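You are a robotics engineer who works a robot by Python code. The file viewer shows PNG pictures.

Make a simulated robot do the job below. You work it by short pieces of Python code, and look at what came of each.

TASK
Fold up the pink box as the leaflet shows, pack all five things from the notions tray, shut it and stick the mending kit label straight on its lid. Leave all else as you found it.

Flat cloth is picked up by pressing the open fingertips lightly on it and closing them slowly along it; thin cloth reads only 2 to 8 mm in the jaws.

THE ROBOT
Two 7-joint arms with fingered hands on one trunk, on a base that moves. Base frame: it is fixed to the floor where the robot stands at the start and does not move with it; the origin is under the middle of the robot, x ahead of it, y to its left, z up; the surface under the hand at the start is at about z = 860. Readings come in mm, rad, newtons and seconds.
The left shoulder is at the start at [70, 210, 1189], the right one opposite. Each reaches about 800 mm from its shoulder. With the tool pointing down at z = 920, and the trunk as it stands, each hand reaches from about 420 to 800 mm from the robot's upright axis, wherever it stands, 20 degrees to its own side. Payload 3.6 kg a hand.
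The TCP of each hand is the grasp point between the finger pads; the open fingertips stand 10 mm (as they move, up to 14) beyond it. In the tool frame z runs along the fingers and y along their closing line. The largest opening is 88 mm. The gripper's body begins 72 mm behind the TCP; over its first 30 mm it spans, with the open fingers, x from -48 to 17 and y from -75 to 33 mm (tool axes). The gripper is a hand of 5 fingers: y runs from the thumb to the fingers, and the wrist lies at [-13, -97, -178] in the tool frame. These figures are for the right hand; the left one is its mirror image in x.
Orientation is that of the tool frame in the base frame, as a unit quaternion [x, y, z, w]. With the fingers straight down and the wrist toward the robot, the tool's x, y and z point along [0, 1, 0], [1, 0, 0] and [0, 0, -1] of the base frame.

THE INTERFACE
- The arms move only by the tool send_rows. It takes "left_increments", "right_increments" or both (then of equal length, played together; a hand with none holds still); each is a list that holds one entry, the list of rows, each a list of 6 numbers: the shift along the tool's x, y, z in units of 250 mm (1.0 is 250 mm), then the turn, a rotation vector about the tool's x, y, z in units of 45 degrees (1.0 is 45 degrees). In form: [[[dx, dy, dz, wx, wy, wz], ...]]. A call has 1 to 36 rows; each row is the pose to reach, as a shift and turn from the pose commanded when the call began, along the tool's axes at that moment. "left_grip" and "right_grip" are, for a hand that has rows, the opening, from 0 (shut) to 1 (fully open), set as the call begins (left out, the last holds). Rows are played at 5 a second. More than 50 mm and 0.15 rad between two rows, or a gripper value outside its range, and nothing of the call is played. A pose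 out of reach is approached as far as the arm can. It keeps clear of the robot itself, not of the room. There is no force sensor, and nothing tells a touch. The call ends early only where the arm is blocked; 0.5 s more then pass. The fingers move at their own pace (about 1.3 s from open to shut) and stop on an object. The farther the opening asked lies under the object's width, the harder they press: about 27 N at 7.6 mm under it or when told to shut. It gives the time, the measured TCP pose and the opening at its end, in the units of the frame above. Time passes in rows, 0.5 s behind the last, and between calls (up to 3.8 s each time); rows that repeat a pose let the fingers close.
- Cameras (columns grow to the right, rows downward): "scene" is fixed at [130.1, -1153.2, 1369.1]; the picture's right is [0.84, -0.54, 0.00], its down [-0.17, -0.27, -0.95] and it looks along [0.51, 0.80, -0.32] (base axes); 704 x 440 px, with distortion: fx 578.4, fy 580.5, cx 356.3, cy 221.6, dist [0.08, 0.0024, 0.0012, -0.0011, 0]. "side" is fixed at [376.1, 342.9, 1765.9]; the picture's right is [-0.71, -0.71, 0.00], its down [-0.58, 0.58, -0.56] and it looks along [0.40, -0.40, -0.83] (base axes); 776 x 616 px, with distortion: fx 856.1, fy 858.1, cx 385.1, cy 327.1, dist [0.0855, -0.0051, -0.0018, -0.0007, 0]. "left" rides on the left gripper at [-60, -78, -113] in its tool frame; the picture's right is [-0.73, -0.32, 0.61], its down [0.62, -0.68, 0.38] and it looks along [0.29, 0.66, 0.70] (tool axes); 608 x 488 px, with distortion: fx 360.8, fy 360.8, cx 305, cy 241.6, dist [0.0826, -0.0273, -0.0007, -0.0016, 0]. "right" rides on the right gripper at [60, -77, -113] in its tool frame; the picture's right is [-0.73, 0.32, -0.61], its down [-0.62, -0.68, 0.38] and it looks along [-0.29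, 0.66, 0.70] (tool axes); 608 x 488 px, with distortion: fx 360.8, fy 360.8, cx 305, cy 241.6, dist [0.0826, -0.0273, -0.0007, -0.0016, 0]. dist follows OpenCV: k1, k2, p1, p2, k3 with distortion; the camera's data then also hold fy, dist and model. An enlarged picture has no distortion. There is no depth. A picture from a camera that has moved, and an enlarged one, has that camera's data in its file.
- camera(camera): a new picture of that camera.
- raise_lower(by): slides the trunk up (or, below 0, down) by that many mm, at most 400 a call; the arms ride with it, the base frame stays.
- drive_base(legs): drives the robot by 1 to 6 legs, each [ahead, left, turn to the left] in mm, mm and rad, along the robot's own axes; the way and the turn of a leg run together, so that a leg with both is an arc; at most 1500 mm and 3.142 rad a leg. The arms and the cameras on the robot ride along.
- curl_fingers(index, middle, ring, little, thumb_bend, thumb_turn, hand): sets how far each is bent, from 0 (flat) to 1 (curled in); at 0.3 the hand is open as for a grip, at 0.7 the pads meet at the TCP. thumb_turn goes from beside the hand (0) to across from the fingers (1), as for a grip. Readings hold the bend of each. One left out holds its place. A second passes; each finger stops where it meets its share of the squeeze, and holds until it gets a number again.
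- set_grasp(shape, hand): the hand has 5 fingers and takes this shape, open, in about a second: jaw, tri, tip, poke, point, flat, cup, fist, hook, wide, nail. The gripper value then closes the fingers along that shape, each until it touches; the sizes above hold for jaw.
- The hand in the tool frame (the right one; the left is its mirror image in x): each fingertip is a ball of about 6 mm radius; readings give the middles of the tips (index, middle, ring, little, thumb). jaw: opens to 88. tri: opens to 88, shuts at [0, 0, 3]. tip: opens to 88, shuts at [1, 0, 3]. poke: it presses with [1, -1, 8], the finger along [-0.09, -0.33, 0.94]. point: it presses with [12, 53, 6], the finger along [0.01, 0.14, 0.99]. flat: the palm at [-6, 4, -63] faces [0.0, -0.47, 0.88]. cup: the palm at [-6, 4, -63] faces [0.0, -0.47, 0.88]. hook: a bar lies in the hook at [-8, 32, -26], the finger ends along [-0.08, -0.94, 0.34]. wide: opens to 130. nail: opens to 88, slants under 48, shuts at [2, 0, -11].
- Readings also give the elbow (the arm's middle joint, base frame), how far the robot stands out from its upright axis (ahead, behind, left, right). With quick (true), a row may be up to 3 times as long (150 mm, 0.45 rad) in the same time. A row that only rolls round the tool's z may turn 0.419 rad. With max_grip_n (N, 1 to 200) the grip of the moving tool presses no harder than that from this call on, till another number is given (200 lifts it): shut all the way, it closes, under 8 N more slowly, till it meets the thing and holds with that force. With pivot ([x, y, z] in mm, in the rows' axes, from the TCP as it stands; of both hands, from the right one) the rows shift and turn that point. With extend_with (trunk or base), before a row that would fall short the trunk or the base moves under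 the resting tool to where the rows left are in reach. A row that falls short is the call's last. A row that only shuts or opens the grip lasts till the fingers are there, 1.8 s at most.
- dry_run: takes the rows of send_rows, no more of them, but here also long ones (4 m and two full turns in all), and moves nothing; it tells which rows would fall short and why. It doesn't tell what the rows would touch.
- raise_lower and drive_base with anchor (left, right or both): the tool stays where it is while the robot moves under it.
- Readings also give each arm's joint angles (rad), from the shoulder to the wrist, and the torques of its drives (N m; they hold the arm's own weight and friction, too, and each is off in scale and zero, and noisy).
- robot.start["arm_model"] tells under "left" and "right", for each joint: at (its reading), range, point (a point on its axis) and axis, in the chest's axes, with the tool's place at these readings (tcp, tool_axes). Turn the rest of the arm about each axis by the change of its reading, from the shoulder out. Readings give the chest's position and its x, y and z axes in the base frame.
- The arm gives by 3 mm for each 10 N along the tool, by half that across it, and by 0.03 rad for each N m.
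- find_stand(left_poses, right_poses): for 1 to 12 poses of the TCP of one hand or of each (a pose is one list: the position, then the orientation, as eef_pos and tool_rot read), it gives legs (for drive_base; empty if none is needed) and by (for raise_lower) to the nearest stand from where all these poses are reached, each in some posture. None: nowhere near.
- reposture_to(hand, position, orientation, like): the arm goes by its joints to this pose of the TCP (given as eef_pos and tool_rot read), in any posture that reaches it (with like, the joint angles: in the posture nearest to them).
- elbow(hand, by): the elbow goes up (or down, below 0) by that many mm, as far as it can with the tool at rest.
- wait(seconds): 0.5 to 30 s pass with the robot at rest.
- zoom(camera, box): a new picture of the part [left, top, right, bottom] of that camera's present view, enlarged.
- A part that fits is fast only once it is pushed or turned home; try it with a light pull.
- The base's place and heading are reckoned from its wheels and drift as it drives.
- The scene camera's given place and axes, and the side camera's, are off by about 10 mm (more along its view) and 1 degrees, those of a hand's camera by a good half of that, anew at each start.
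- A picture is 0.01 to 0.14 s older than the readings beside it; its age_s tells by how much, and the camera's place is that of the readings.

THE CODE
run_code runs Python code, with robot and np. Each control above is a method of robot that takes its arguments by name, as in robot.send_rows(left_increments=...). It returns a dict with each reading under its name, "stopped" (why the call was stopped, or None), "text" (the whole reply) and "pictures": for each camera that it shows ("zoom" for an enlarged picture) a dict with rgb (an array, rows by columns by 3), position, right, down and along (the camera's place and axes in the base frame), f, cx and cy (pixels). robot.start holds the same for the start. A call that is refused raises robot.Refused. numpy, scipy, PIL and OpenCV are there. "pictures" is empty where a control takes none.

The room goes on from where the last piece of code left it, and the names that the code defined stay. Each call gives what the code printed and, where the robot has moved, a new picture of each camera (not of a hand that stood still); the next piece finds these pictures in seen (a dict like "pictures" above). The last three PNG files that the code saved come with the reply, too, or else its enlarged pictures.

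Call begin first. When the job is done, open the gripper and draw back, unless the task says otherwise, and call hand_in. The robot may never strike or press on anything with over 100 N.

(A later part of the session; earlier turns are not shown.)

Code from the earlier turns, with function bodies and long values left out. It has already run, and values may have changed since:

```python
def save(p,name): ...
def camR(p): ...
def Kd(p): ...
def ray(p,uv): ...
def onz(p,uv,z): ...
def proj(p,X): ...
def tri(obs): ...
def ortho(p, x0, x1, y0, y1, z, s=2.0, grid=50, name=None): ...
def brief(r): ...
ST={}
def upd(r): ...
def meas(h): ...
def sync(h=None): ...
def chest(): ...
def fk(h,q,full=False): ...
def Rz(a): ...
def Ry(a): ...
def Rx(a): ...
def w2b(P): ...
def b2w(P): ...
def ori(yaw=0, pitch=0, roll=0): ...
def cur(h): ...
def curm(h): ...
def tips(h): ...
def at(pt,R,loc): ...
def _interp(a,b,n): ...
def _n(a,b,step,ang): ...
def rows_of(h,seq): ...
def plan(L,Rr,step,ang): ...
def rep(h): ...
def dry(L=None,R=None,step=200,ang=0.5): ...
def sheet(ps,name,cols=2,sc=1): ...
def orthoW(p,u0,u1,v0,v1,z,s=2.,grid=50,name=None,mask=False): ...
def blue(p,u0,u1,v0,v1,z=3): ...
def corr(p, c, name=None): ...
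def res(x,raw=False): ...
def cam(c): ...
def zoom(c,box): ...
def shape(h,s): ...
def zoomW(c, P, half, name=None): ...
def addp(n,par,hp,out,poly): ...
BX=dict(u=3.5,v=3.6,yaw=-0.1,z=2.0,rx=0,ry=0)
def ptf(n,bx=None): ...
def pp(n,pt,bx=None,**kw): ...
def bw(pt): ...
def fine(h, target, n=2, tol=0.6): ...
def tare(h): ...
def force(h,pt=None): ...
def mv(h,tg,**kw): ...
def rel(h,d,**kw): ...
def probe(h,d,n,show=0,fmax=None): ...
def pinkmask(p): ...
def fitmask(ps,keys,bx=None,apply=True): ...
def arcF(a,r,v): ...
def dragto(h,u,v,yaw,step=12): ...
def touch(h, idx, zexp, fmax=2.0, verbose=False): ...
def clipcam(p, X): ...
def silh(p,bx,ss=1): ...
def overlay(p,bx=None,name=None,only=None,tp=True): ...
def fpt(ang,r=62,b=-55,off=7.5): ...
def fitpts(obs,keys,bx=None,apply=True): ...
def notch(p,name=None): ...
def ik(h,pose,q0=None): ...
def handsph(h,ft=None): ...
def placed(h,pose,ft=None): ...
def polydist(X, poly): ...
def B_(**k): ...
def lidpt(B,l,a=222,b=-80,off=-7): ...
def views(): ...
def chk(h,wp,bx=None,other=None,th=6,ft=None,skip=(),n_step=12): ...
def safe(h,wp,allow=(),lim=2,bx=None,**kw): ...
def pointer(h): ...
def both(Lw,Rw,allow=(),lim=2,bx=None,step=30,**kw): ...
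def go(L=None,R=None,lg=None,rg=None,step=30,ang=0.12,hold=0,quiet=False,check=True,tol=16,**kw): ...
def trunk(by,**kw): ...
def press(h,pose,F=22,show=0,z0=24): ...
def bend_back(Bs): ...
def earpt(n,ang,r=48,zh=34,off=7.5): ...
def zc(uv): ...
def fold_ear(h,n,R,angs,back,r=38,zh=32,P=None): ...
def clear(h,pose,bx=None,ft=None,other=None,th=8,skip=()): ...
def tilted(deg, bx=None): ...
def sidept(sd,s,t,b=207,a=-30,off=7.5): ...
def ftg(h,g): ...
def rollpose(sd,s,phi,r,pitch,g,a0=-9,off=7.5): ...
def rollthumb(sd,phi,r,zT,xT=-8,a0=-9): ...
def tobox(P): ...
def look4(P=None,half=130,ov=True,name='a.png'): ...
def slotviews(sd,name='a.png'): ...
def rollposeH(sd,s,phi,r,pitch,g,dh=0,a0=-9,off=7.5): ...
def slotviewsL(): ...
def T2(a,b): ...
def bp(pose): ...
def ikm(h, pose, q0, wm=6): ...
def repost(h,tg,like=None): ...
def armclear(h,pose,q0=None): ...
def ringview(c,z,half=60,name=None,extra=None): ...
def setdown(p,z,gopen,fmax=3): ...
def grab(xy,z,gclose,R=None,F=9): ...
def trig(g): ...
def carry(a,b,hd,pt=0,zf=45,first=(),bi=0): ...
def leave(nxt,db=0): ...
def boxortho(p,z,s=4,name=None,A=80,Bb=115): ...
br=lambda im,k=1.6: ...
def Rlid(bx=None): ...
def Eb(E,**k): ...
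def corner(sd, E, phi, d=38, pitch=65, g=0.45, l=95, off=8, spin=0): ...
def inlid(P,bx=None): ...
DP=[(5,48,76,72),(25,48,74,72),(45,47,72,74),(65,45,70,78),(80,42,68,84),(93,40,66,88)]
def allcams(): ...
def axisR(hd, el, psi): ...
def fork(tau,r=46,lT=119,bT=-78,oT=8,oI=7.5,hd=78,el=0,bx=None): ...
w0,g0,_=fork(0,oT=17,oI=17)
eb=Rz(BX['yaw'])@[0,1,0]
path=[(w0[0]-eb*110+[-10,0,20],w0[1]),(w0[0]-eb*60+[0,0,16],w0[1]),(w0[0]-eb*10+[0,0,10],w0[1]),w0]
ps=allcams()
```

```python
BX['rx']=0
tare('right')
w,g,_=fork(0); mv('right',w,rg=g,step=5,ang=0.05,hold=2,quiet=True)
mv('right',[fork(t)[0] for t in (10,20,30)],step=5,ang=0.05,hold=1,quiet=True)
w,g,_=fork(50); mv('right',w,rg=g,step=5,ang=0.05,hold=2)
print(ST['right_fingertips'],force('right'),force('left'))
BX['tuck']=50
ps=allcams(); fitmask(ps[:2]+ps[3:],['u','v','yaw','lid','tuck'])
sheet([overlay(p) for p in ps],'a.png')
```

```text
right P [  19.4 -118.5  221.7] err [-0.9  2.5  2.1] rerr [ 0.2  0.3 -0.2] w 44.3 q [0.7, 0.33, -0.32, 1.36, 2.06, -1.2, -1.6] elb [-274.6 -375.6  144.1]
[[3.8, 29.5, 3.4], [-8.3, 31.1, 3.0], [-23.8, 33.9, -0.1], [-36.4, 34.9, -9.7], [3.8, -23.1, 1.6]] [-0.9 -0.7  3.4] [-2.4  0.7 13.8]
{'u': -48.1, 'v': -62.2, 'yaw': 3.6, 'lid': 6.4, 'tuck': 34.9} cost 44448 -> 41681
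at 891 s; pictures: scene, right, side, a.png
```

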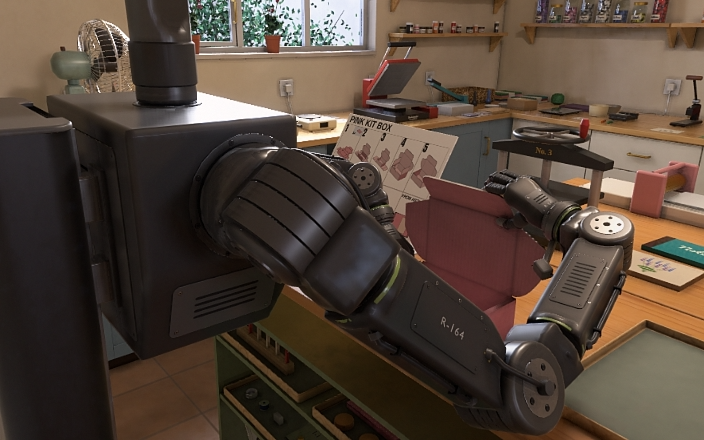

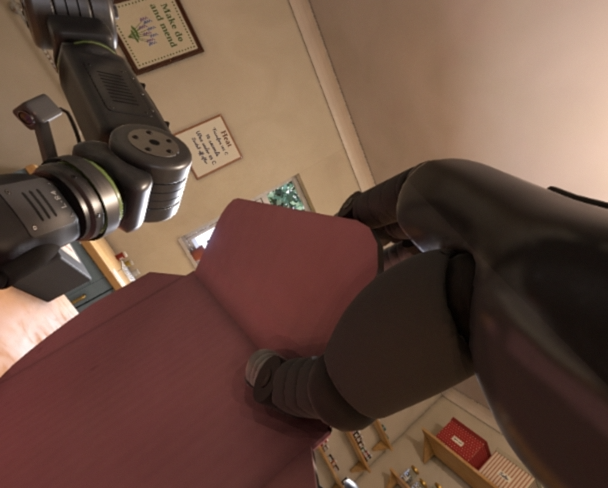

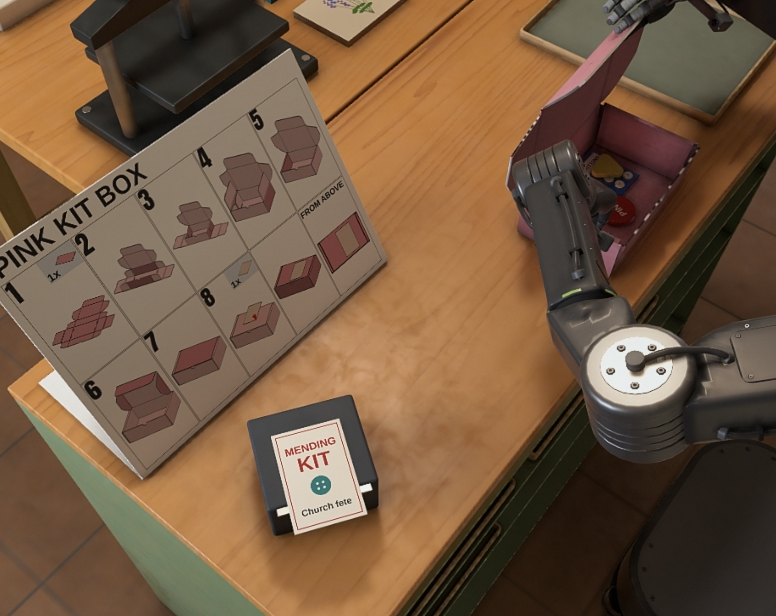

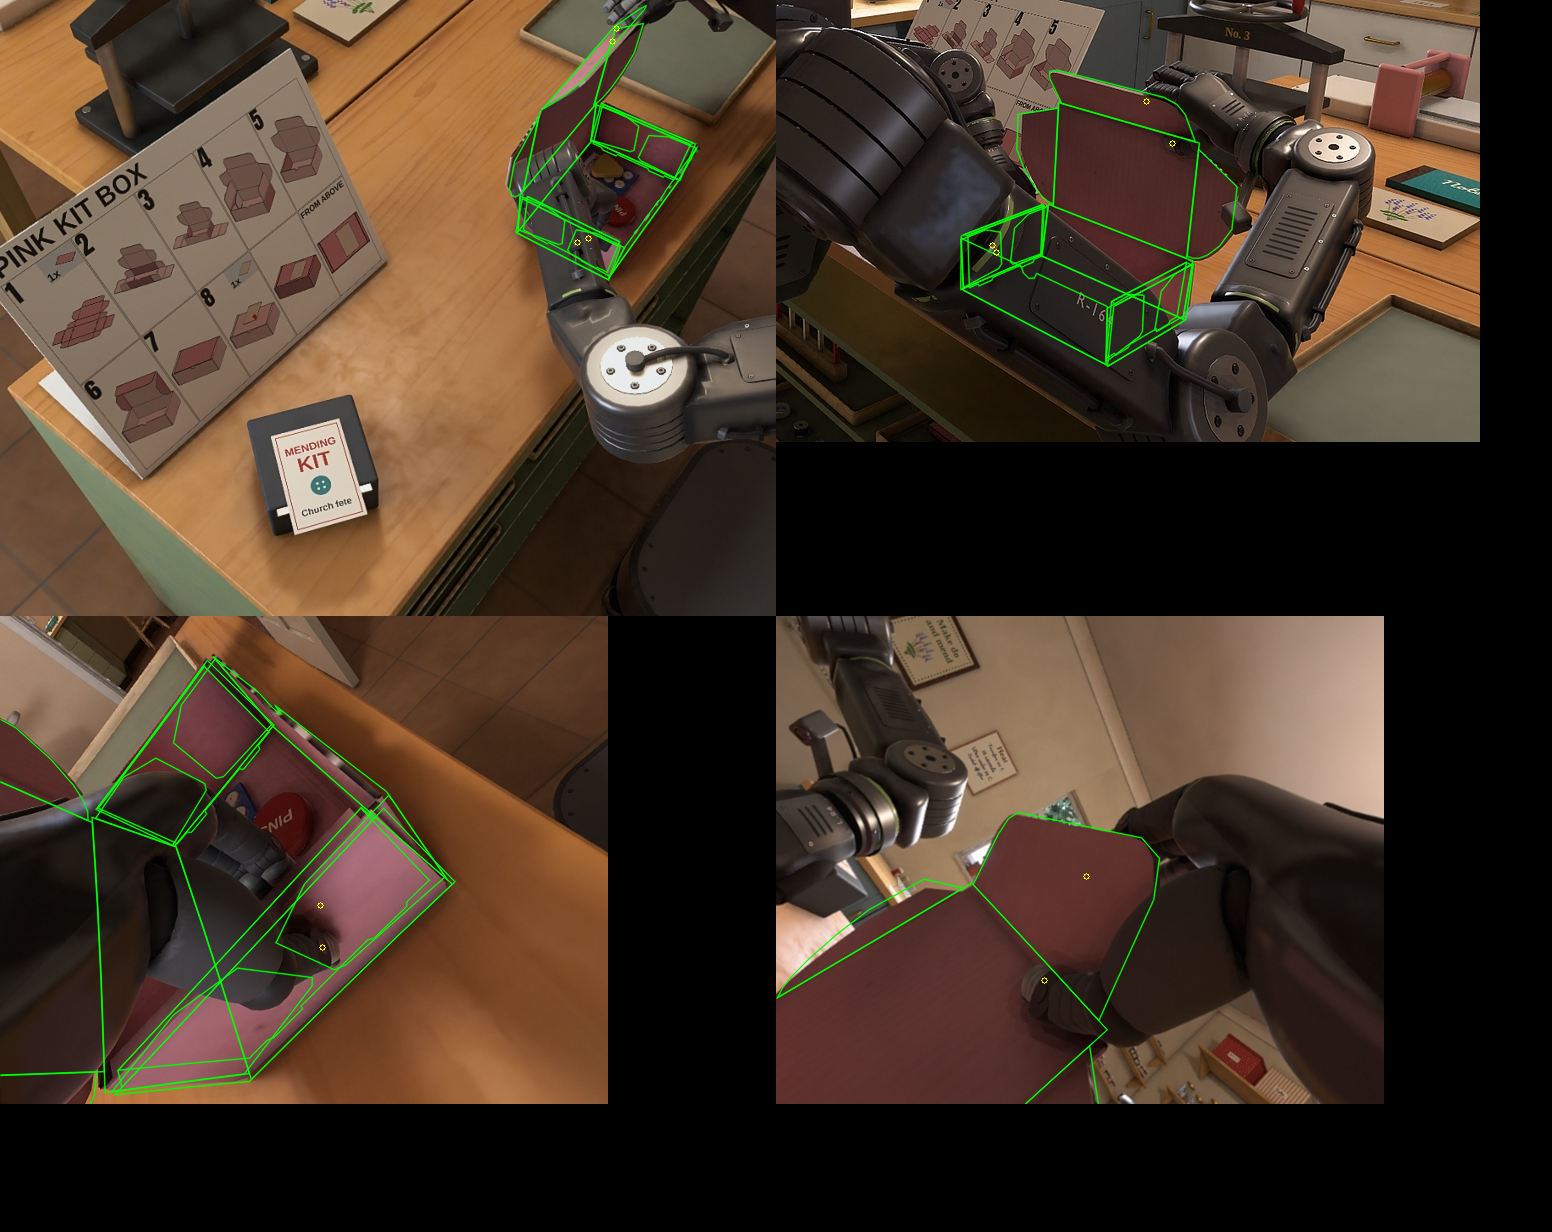

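```python
bxf=B_(u=-50,v=-63.5,yaw=3.4,lid=2.0)
for t in (65,80,95):
    w,g,_=fork(t,bx=bxf); mv('right',w,rg=g,step=5,ang=0.05,hold=1,quiet=True)
rep('right'); print(ST['right_fingertips'],force('right'),force('left'))
BX['tuck']=80
ps=allcams(); fitmask(ps[:2]+ps[3:],['u','v','yaw','lid','tuck'])
print(inlid(tips('right')[[0,1,4]]))
sheet([overlay(p) for p in ps],'a.png')
```

```text
right P [  11.1 -119.5  206.1] err [-0.1  2.4  1.2] rerr [0.  0.  0.1] w 38.0 q [0.66, 0.4, -0.39, 1.42, 2.11, -1.23, -2.24] elb [-287.9 -391.7  140.9]
[[5.5, 25.8, 3.7], [-8.4, 24.4, 2.9], [-23.2, 28.1, 0.5], [-35.6, 30.0, -11.5], [0.2, -20.4, 1.0]] [-1.5  0.9  4.3] [-1.8 -0.2 13.1]
{'u': -47.5, 'v': -63.7, 'yaw': 2.7, 'lid': 4.1, 'tuck': 82.8} cost 50408 -> 49555
[[140.  -39.3 -41.9]
 [151.4 -42.2 -34.4]
 [124.1 -70.2 -11. ]]
at 896 s; pictures: scene, right, side, a.png
```

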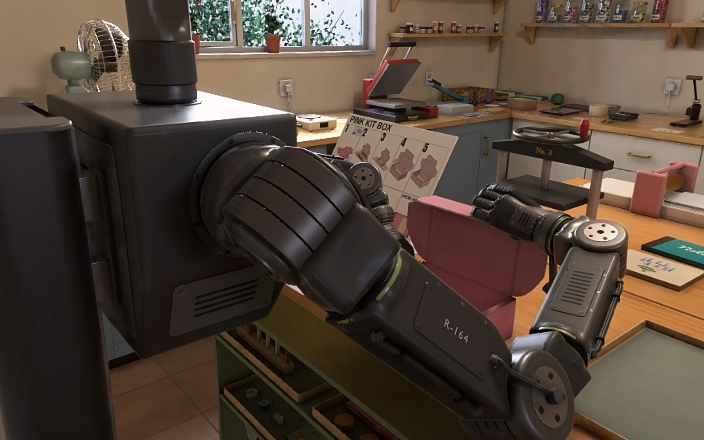

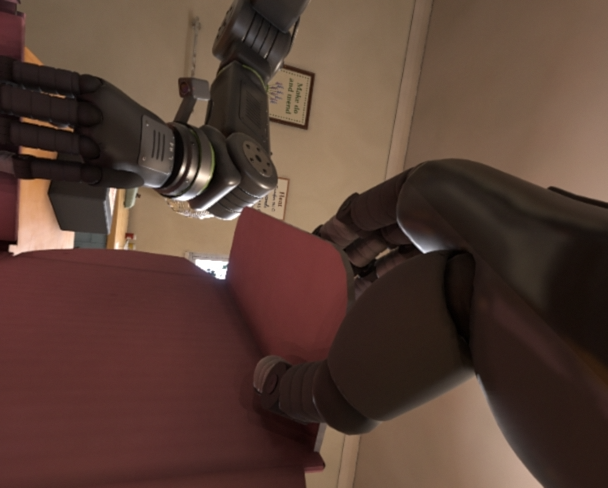

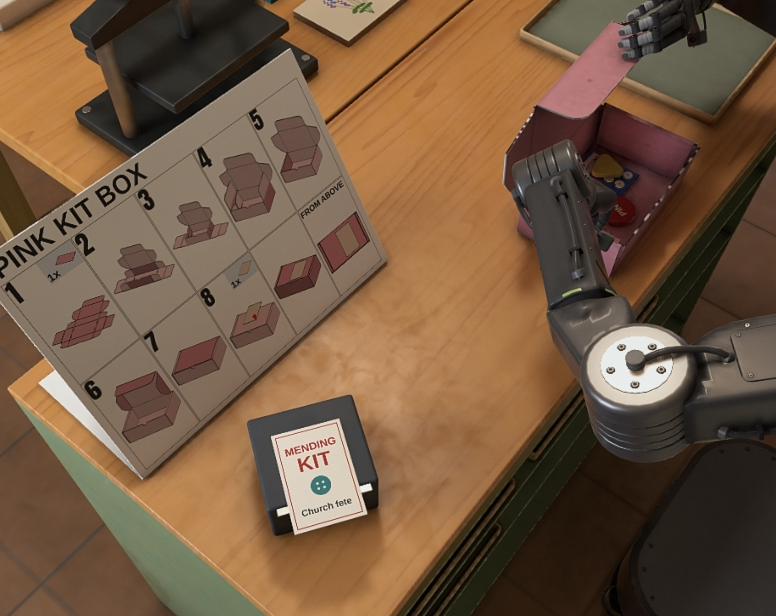

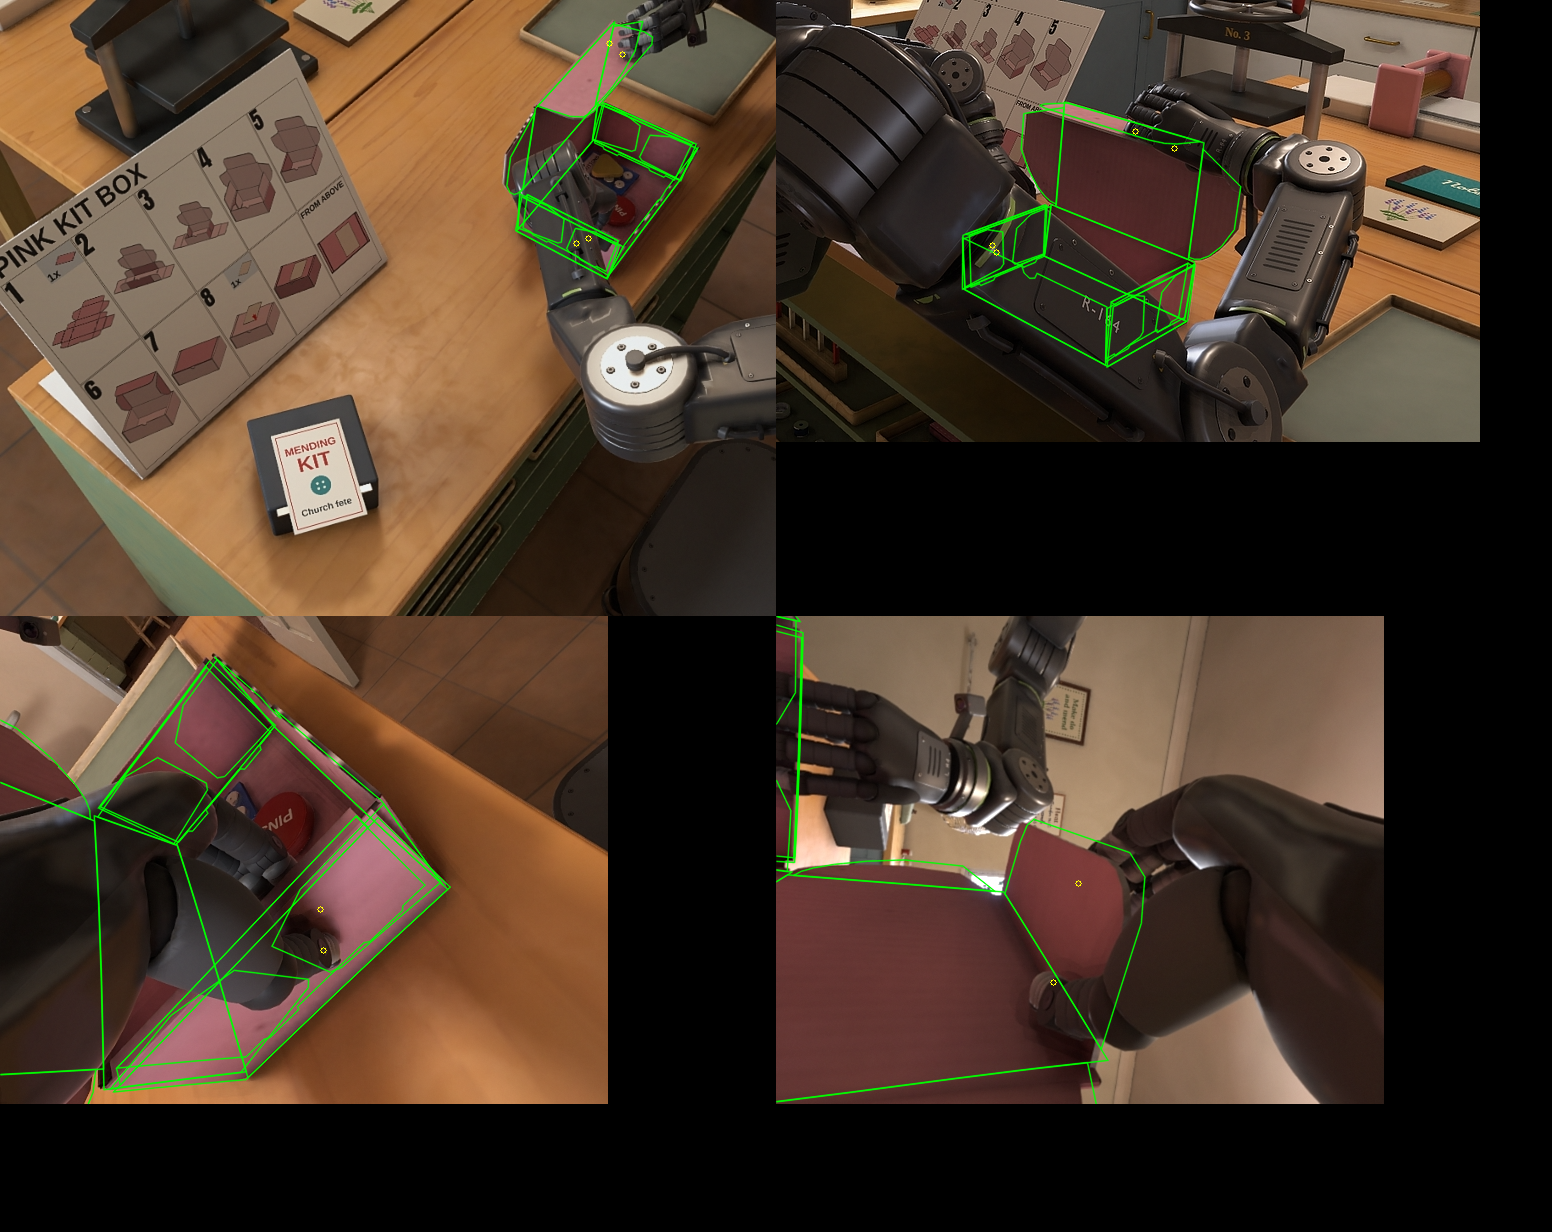

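```python
for t in (75,55):
    w,g,_=fork(t,bx=bxf,oT=10); mv('right',w,rg=g,step=6,ang=0.06,hold=1,quiet=True)
w,g,_=fork(35,bx=bxf,oT=15,lT=122,oI=9); mv('right',w,rg=g,step=6,ang=0.06,hold=2,quiet=True)
BX.update(tuck=55,lid=2.5)
ps=allcams(); fitmask(ps[:2]+ps[3:],['u','v','yaw','lid','tuck']); print(inlid(tips('right')[[0,1,4]]))
sheet([overlay(p) for p in ps],'a.png')
```

```text
{'u': -49.0, 'v': -63.2, 'yaw': 4.2, 'lid': 2.0, 'tuck': 53.4} cost 52063 -> 51717
[[175.9 -44.  -21.9]
 [177.1 -47.4  -8.3]
 [119.9 -76.9 -16.4]]
at 901 s; pictures: scene, right, side, a.png
```

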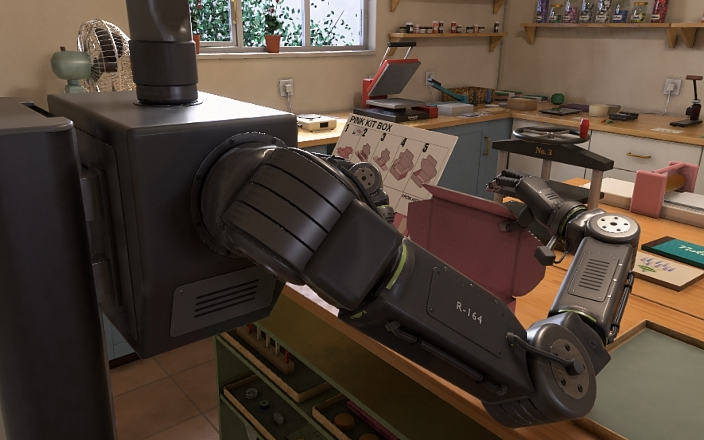

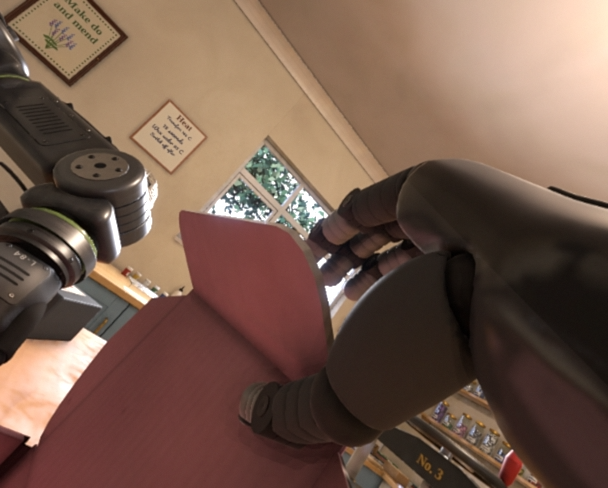

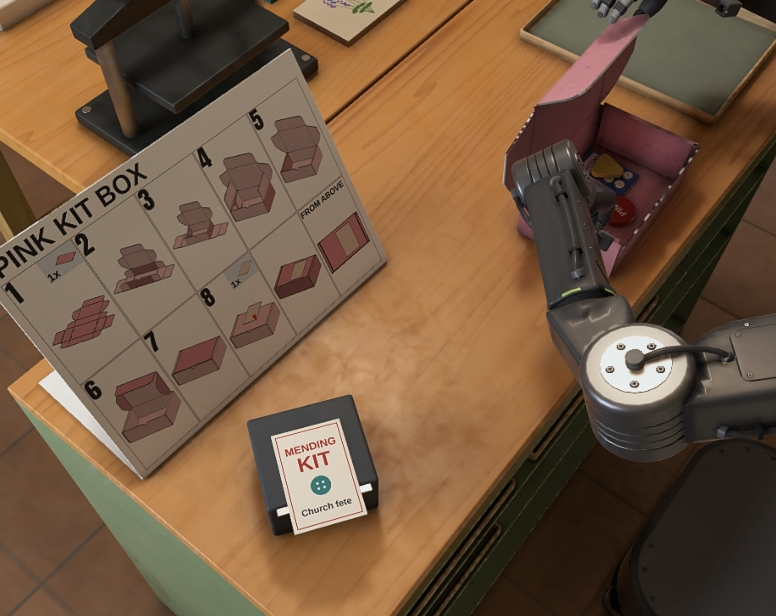

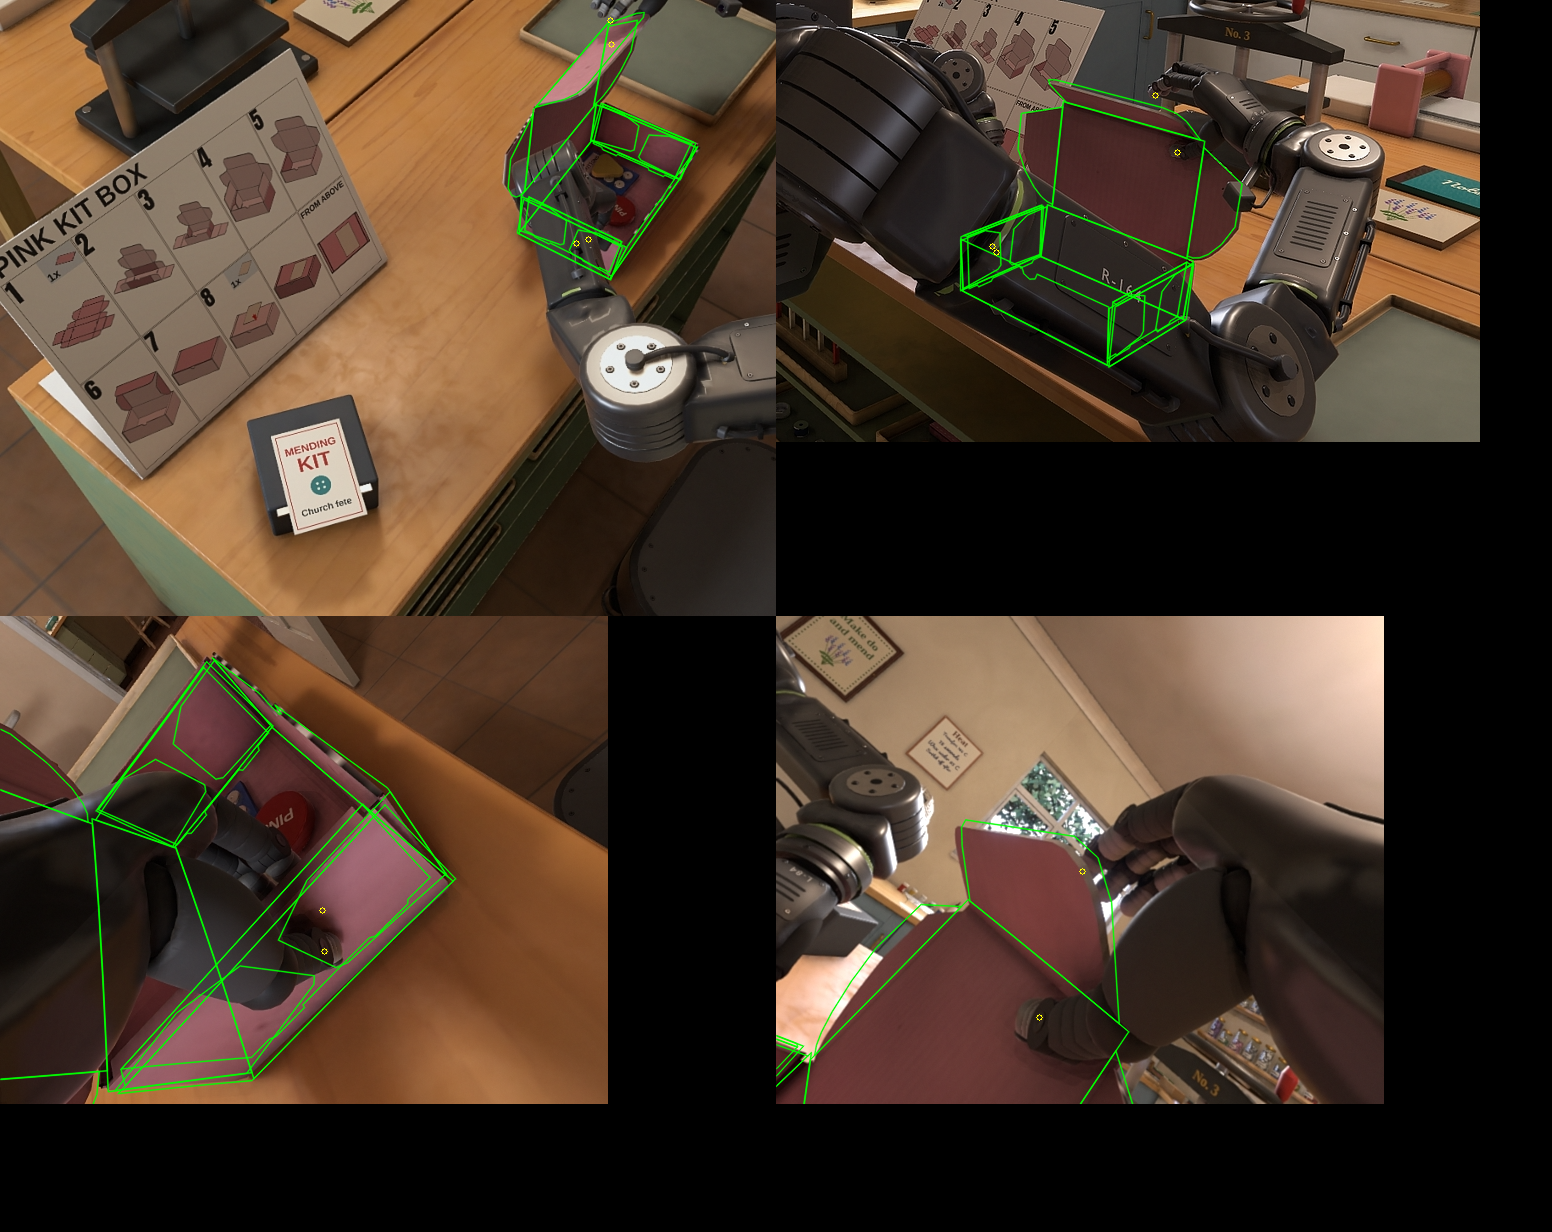

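```python
BX['tuck']=56
P,R=cur('right'); eb=Rz(BX['yaw'])@[0,1,0]
path=[(P-eb*30+[-4,0,5],R),(P-eb*100+[-8,0,10],R)]
print(chk('right',path,th=10)); safe('right',path,step=15,quiet=True)
E0=180-BX['B']-BX['lid']
Wd=[corner('R',E0,phi,d=d,pitch=pt,l=l,g=0.6) for phi,d,pt,l in DP]
w0=corner('R',E0,-5,d=48,pitch=76,l=72,g=0.6)
safe('right',[(w0[0]-eb*50+[0,0,15],w0[1]),w0],step=25,rg=0.6,hold=1)
tare('right')
mv('right',Wd[1:4],step=6,hold=2); print(force('right',tips('right')[4]),ST['right_fingertips'][4])
ps=allcams(); BX.update(dR=55); fitmask(ps[:2]+ps[3:],['u','v','yaw','lid','dR'])
sheet([overlay(p) for p in ps],'a.png')
```

```text
{'thumb-lid': (10.0, 0), 'thumb-dR': (8.0, 3)}
right P [  85.8 -191.4  139.3] err [-0.8  0.3 -1.2] rerr [0.1 0.3 0.2] w 52.1 q [0.96, 0.4, -0.77, 0.62, 2.46, -1.19, -0.12] elb [-236.  -385.2  197.6]
right P [  36.1 -172.3  150. ] err [ 1.  -1.1  0.1] rerr [ 0.  -0.1  0. ] w 52.0 q [0.83, 0.52, -0.77, 0.99, 2.44, -1.12, -0.01] elb [-264.6 -418.4  178.9]
[ 2.6 -0.5  1.2] [-0.9, -32.9, 2.1]
{'u': -53.0, 'v': -75.5, 'yaw': -0.7, 'lid': 20.2, 'dR': 55.3} cost 74626 -> 50531
at 910 s; pictures: scene, right, side, a.png
```

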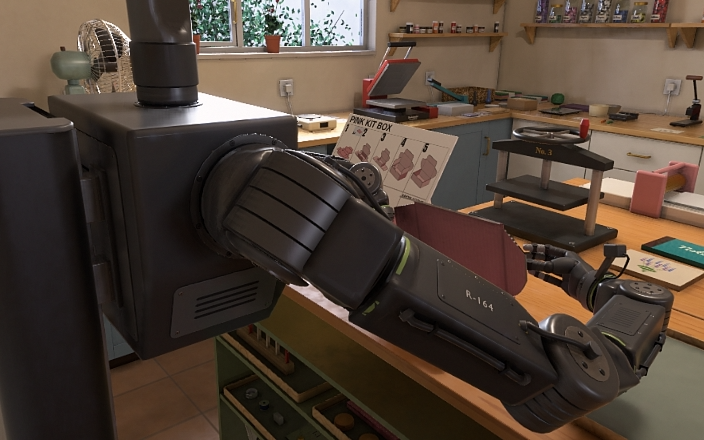

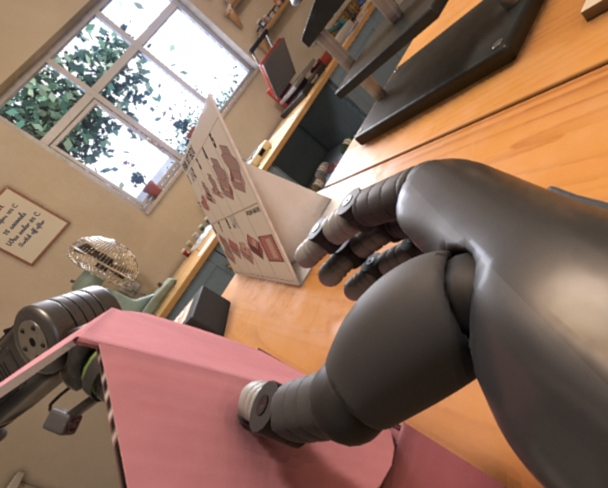

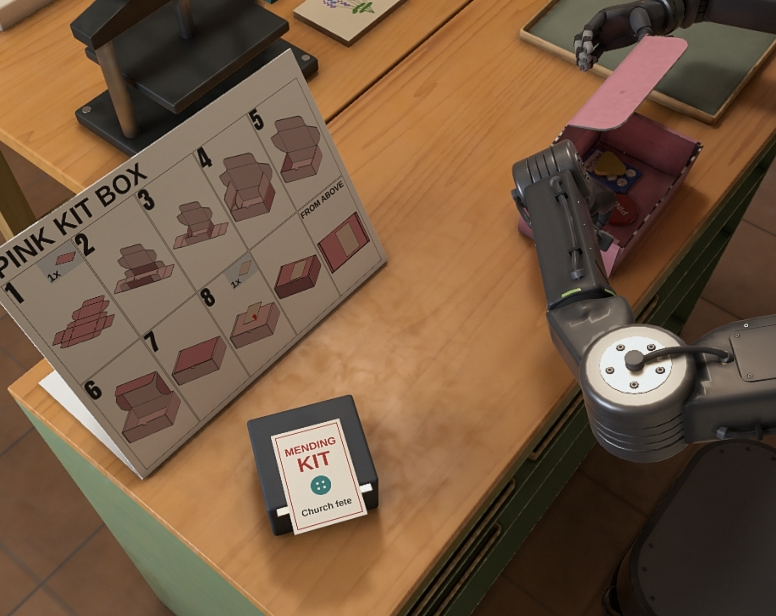

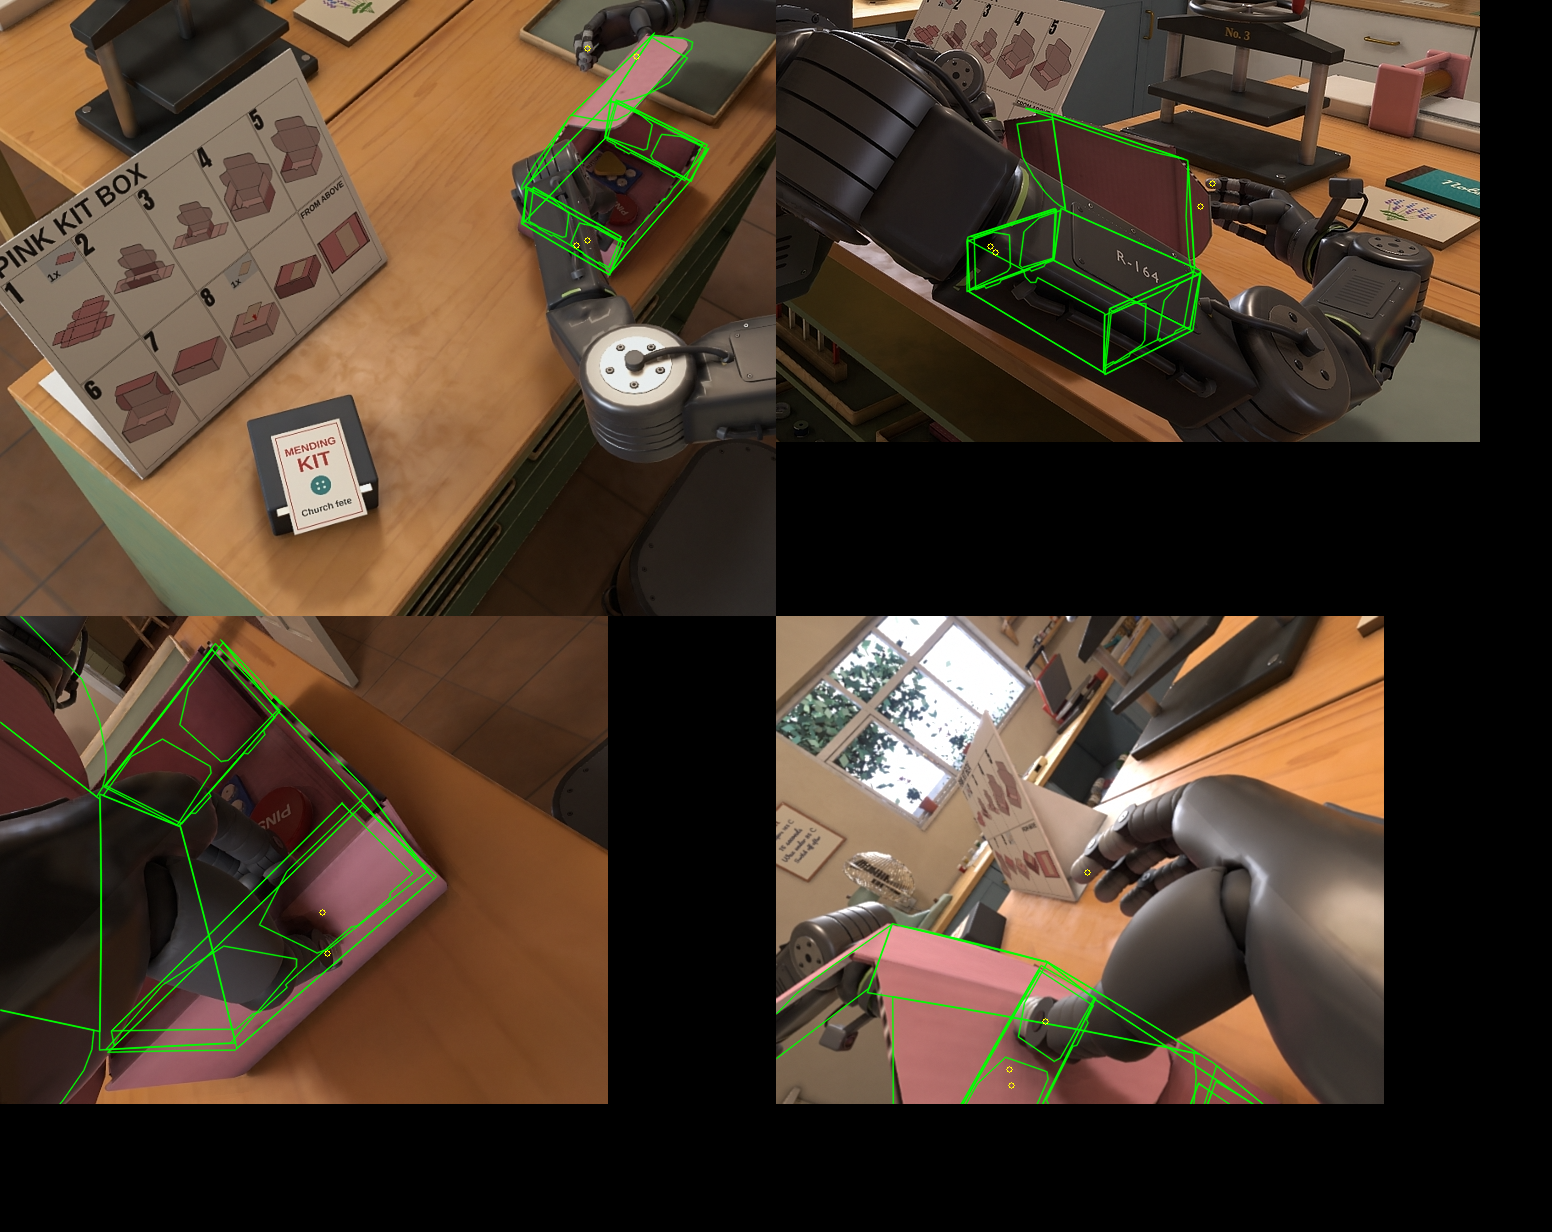

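```python
BX.update(u=-50,v=-64,yaw=3,lid=22,dR=30)
fitmask(ps[:2]+ps[3:],['u','yaw','lid','dR']); print(inlid(tips('right')[4]))
mv('right',[Wd[2],Wd[1],w0],step=8,hold=2,quiet=True)
ps=allcams(); BX.update(lid=6,dR=18); fitmask(ps[:2]+ps[3:],['u','v','yaw','lid','dR','tuck'])
sheet([overlay(p) for p in ps],'a.png')
```

```text
{'u': -53.2, 'yaw': -0.0, 'lid': 20.3, 'dR': 40.9} cost 56027 -> 51571
[  81.5 -119.9    2.3]
{'u': -51.9, 'v': -64.7, 'yaw': 0.7, 'lid': 12.2, 'dR': 15.5, 'tuck': 52.7} cost 50788 -> 46289
at 913 s; pictures: scene, right, side, a.png
```

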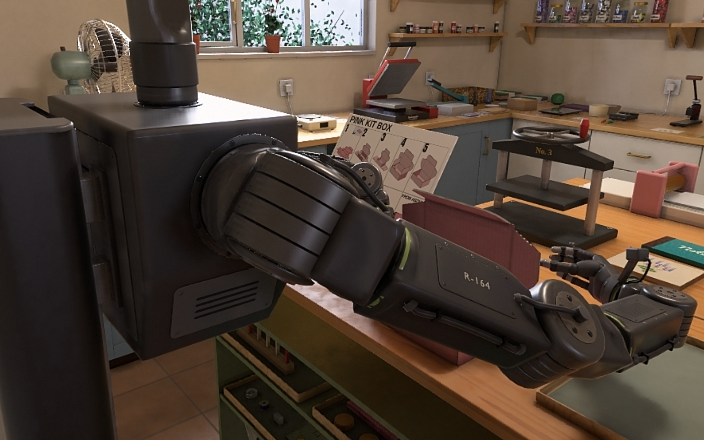

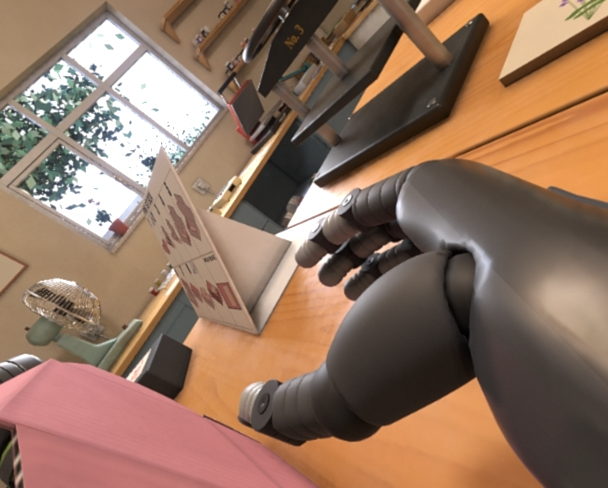

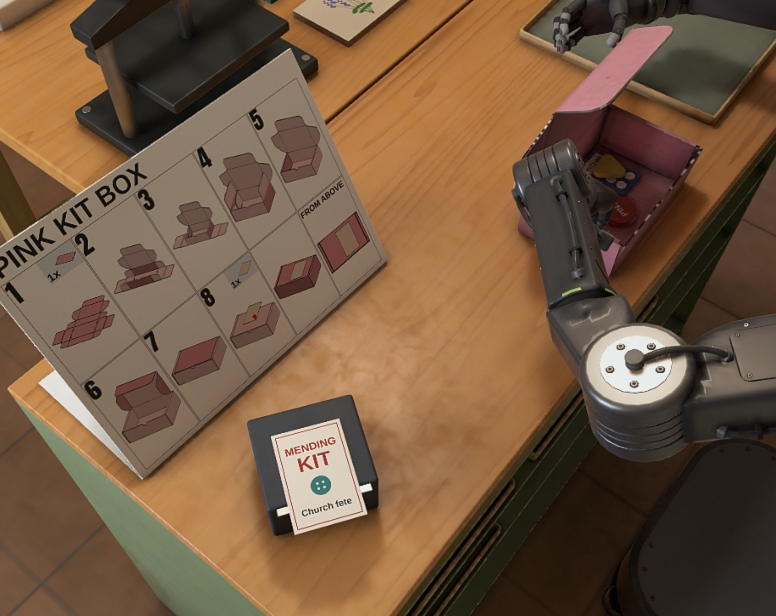

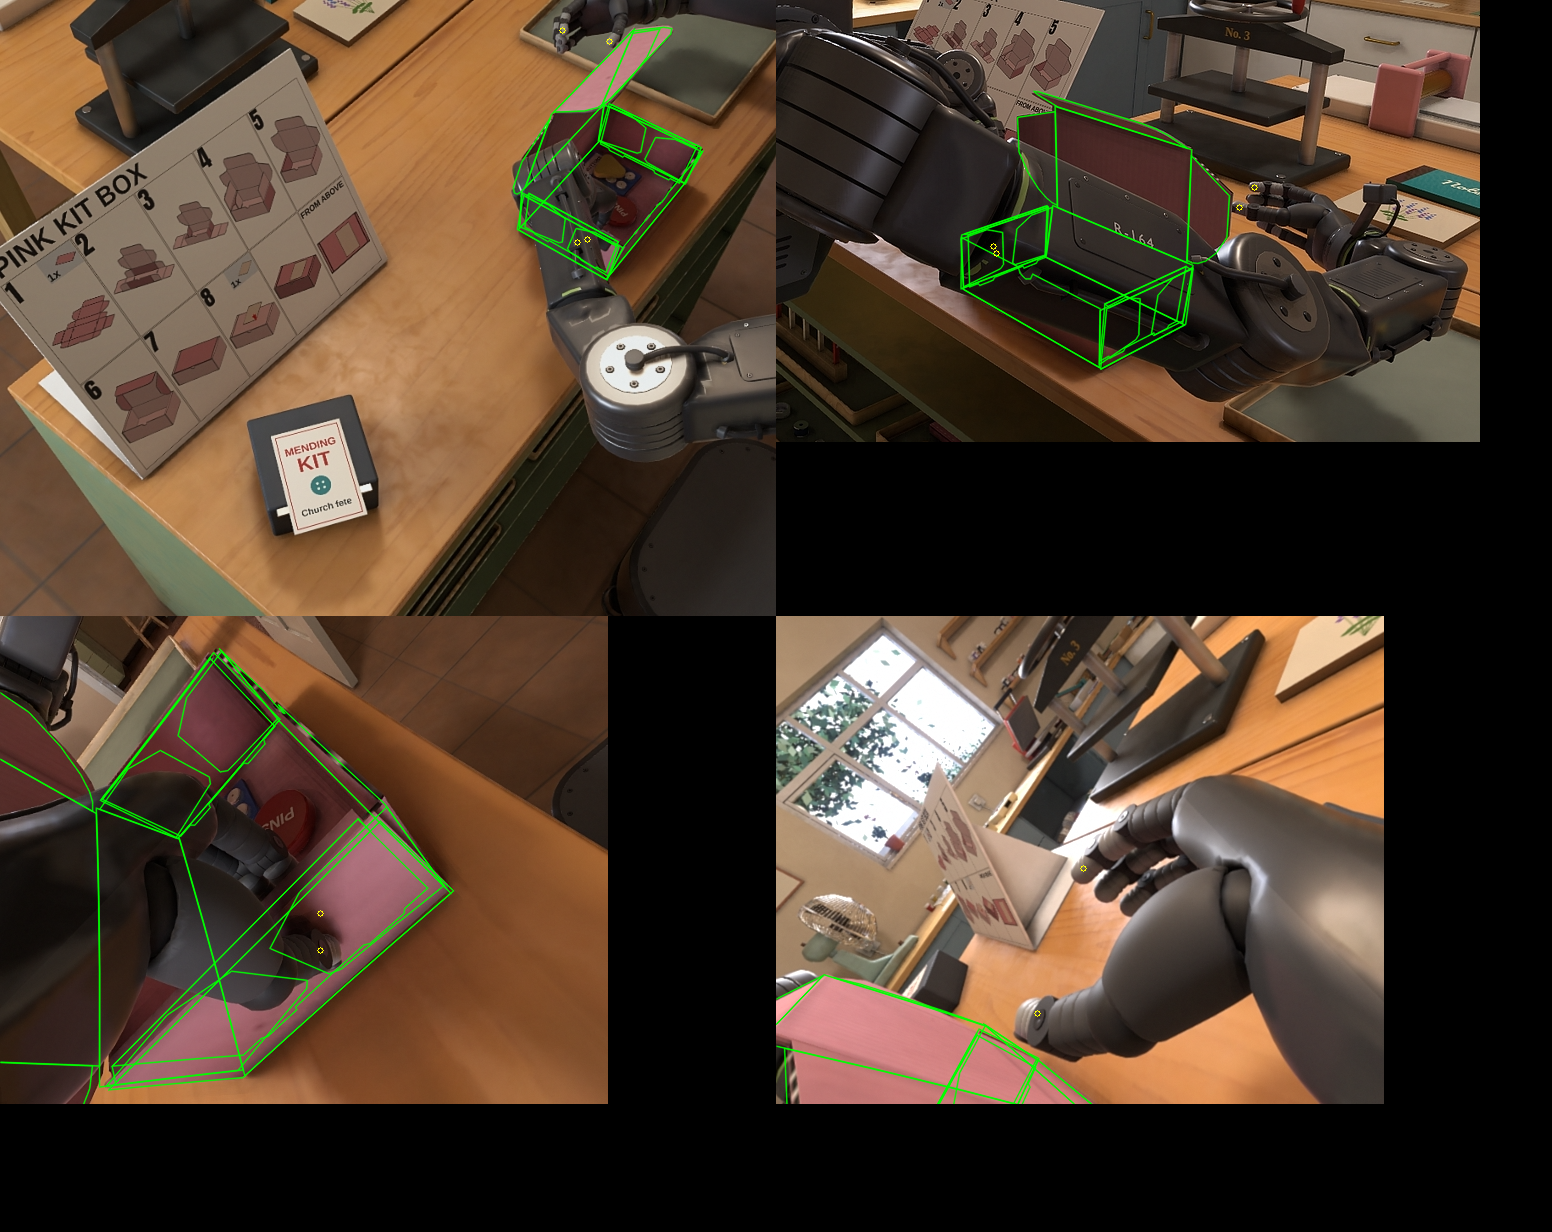

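```python
rel('left',[0,0,-2.5],hold=1,quiet=True); print(force('left'))
DP=[(12,85,51,76,68),(30,78,51,76,68),(45,73,50,75,68),(60,71,48,74,70)]
bxd=B_(yaw=BX['yaw']-1.5,u=BX['u']-2.5)
def cornerb(bx,*a,**k):
    sv=dict(BX); BX.update(bx)
    try: return corner(*a,**k)
    finally: BX.clear(); BX.update(sv)
Wd=[cornerb(bxd if i else dict(BX),'R',E,phi,d=d,pitch=pt,l=l,g=0.6) for i,(phi,E,d,pt,l) in enumerate(DP)]
for (phi,E,d,pt,l),w in zip(DP,Wd): print(phi,w[0],clear('right',w,bx=Eb(E,dR=phi),th=12), [c for c in clear('left',curm('left'),bx=Eb(E-4),th=12) if 'dL' in c or 'lid' in c or 'tuck' in c])
mv('right',Wd,step=6,hold=2); print(force('right',tips('right')[4]),ST['right_fingertips'][4])
ps=allcams(); BX.update(dR=55,lid=24); fitmask(ps[:2]+ps[3:],['u','yaw','lid']); fitmask(ps[:2]+ps[3:],['dR']); print(inlid(tips('right')[4]))
sheet([overlay(p) for p in ps],'a.png')
```

```text
[ 0.1 -1.  17.2]
12 [  50. -206.  142.] ['thumb-dR -0'] []
30 [  19.7 -204.9  141. ] ['thumb-dR -5'] ['wrist-dL 6']
45 [   3.  -196.9  137.4] ['thumb-dR -4'] ['palm-dL 6', 'wrist-dL -2']
60 [  -7.4 -186.1  136.1] ['thumb-dR -3'] ['palm-dL 2', 'wrist-dL -5']
right P [  -7.  -185.4  135. ] err [ 0.4  0.8 -1.1] rerr [ 0.  -0.   0.3] w 52.0 q [0.52, 0.58, -0.52, 1.31, 2.43, -0.96, -0.39] elb [-332.7 -438.4  130.9]
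[4.8 4.1 3.5] [-1.9, -34.2, 2.4]
{'u': -62.4, 'yaw': 6.9, 'lid': 17.2} cost 54482 -> 46757
{'dR': 100.4} cost 46775 -> 44966
[  63.  -129.5  -56.5]
at 919 s; pictures: scene, right, side, a.png
```

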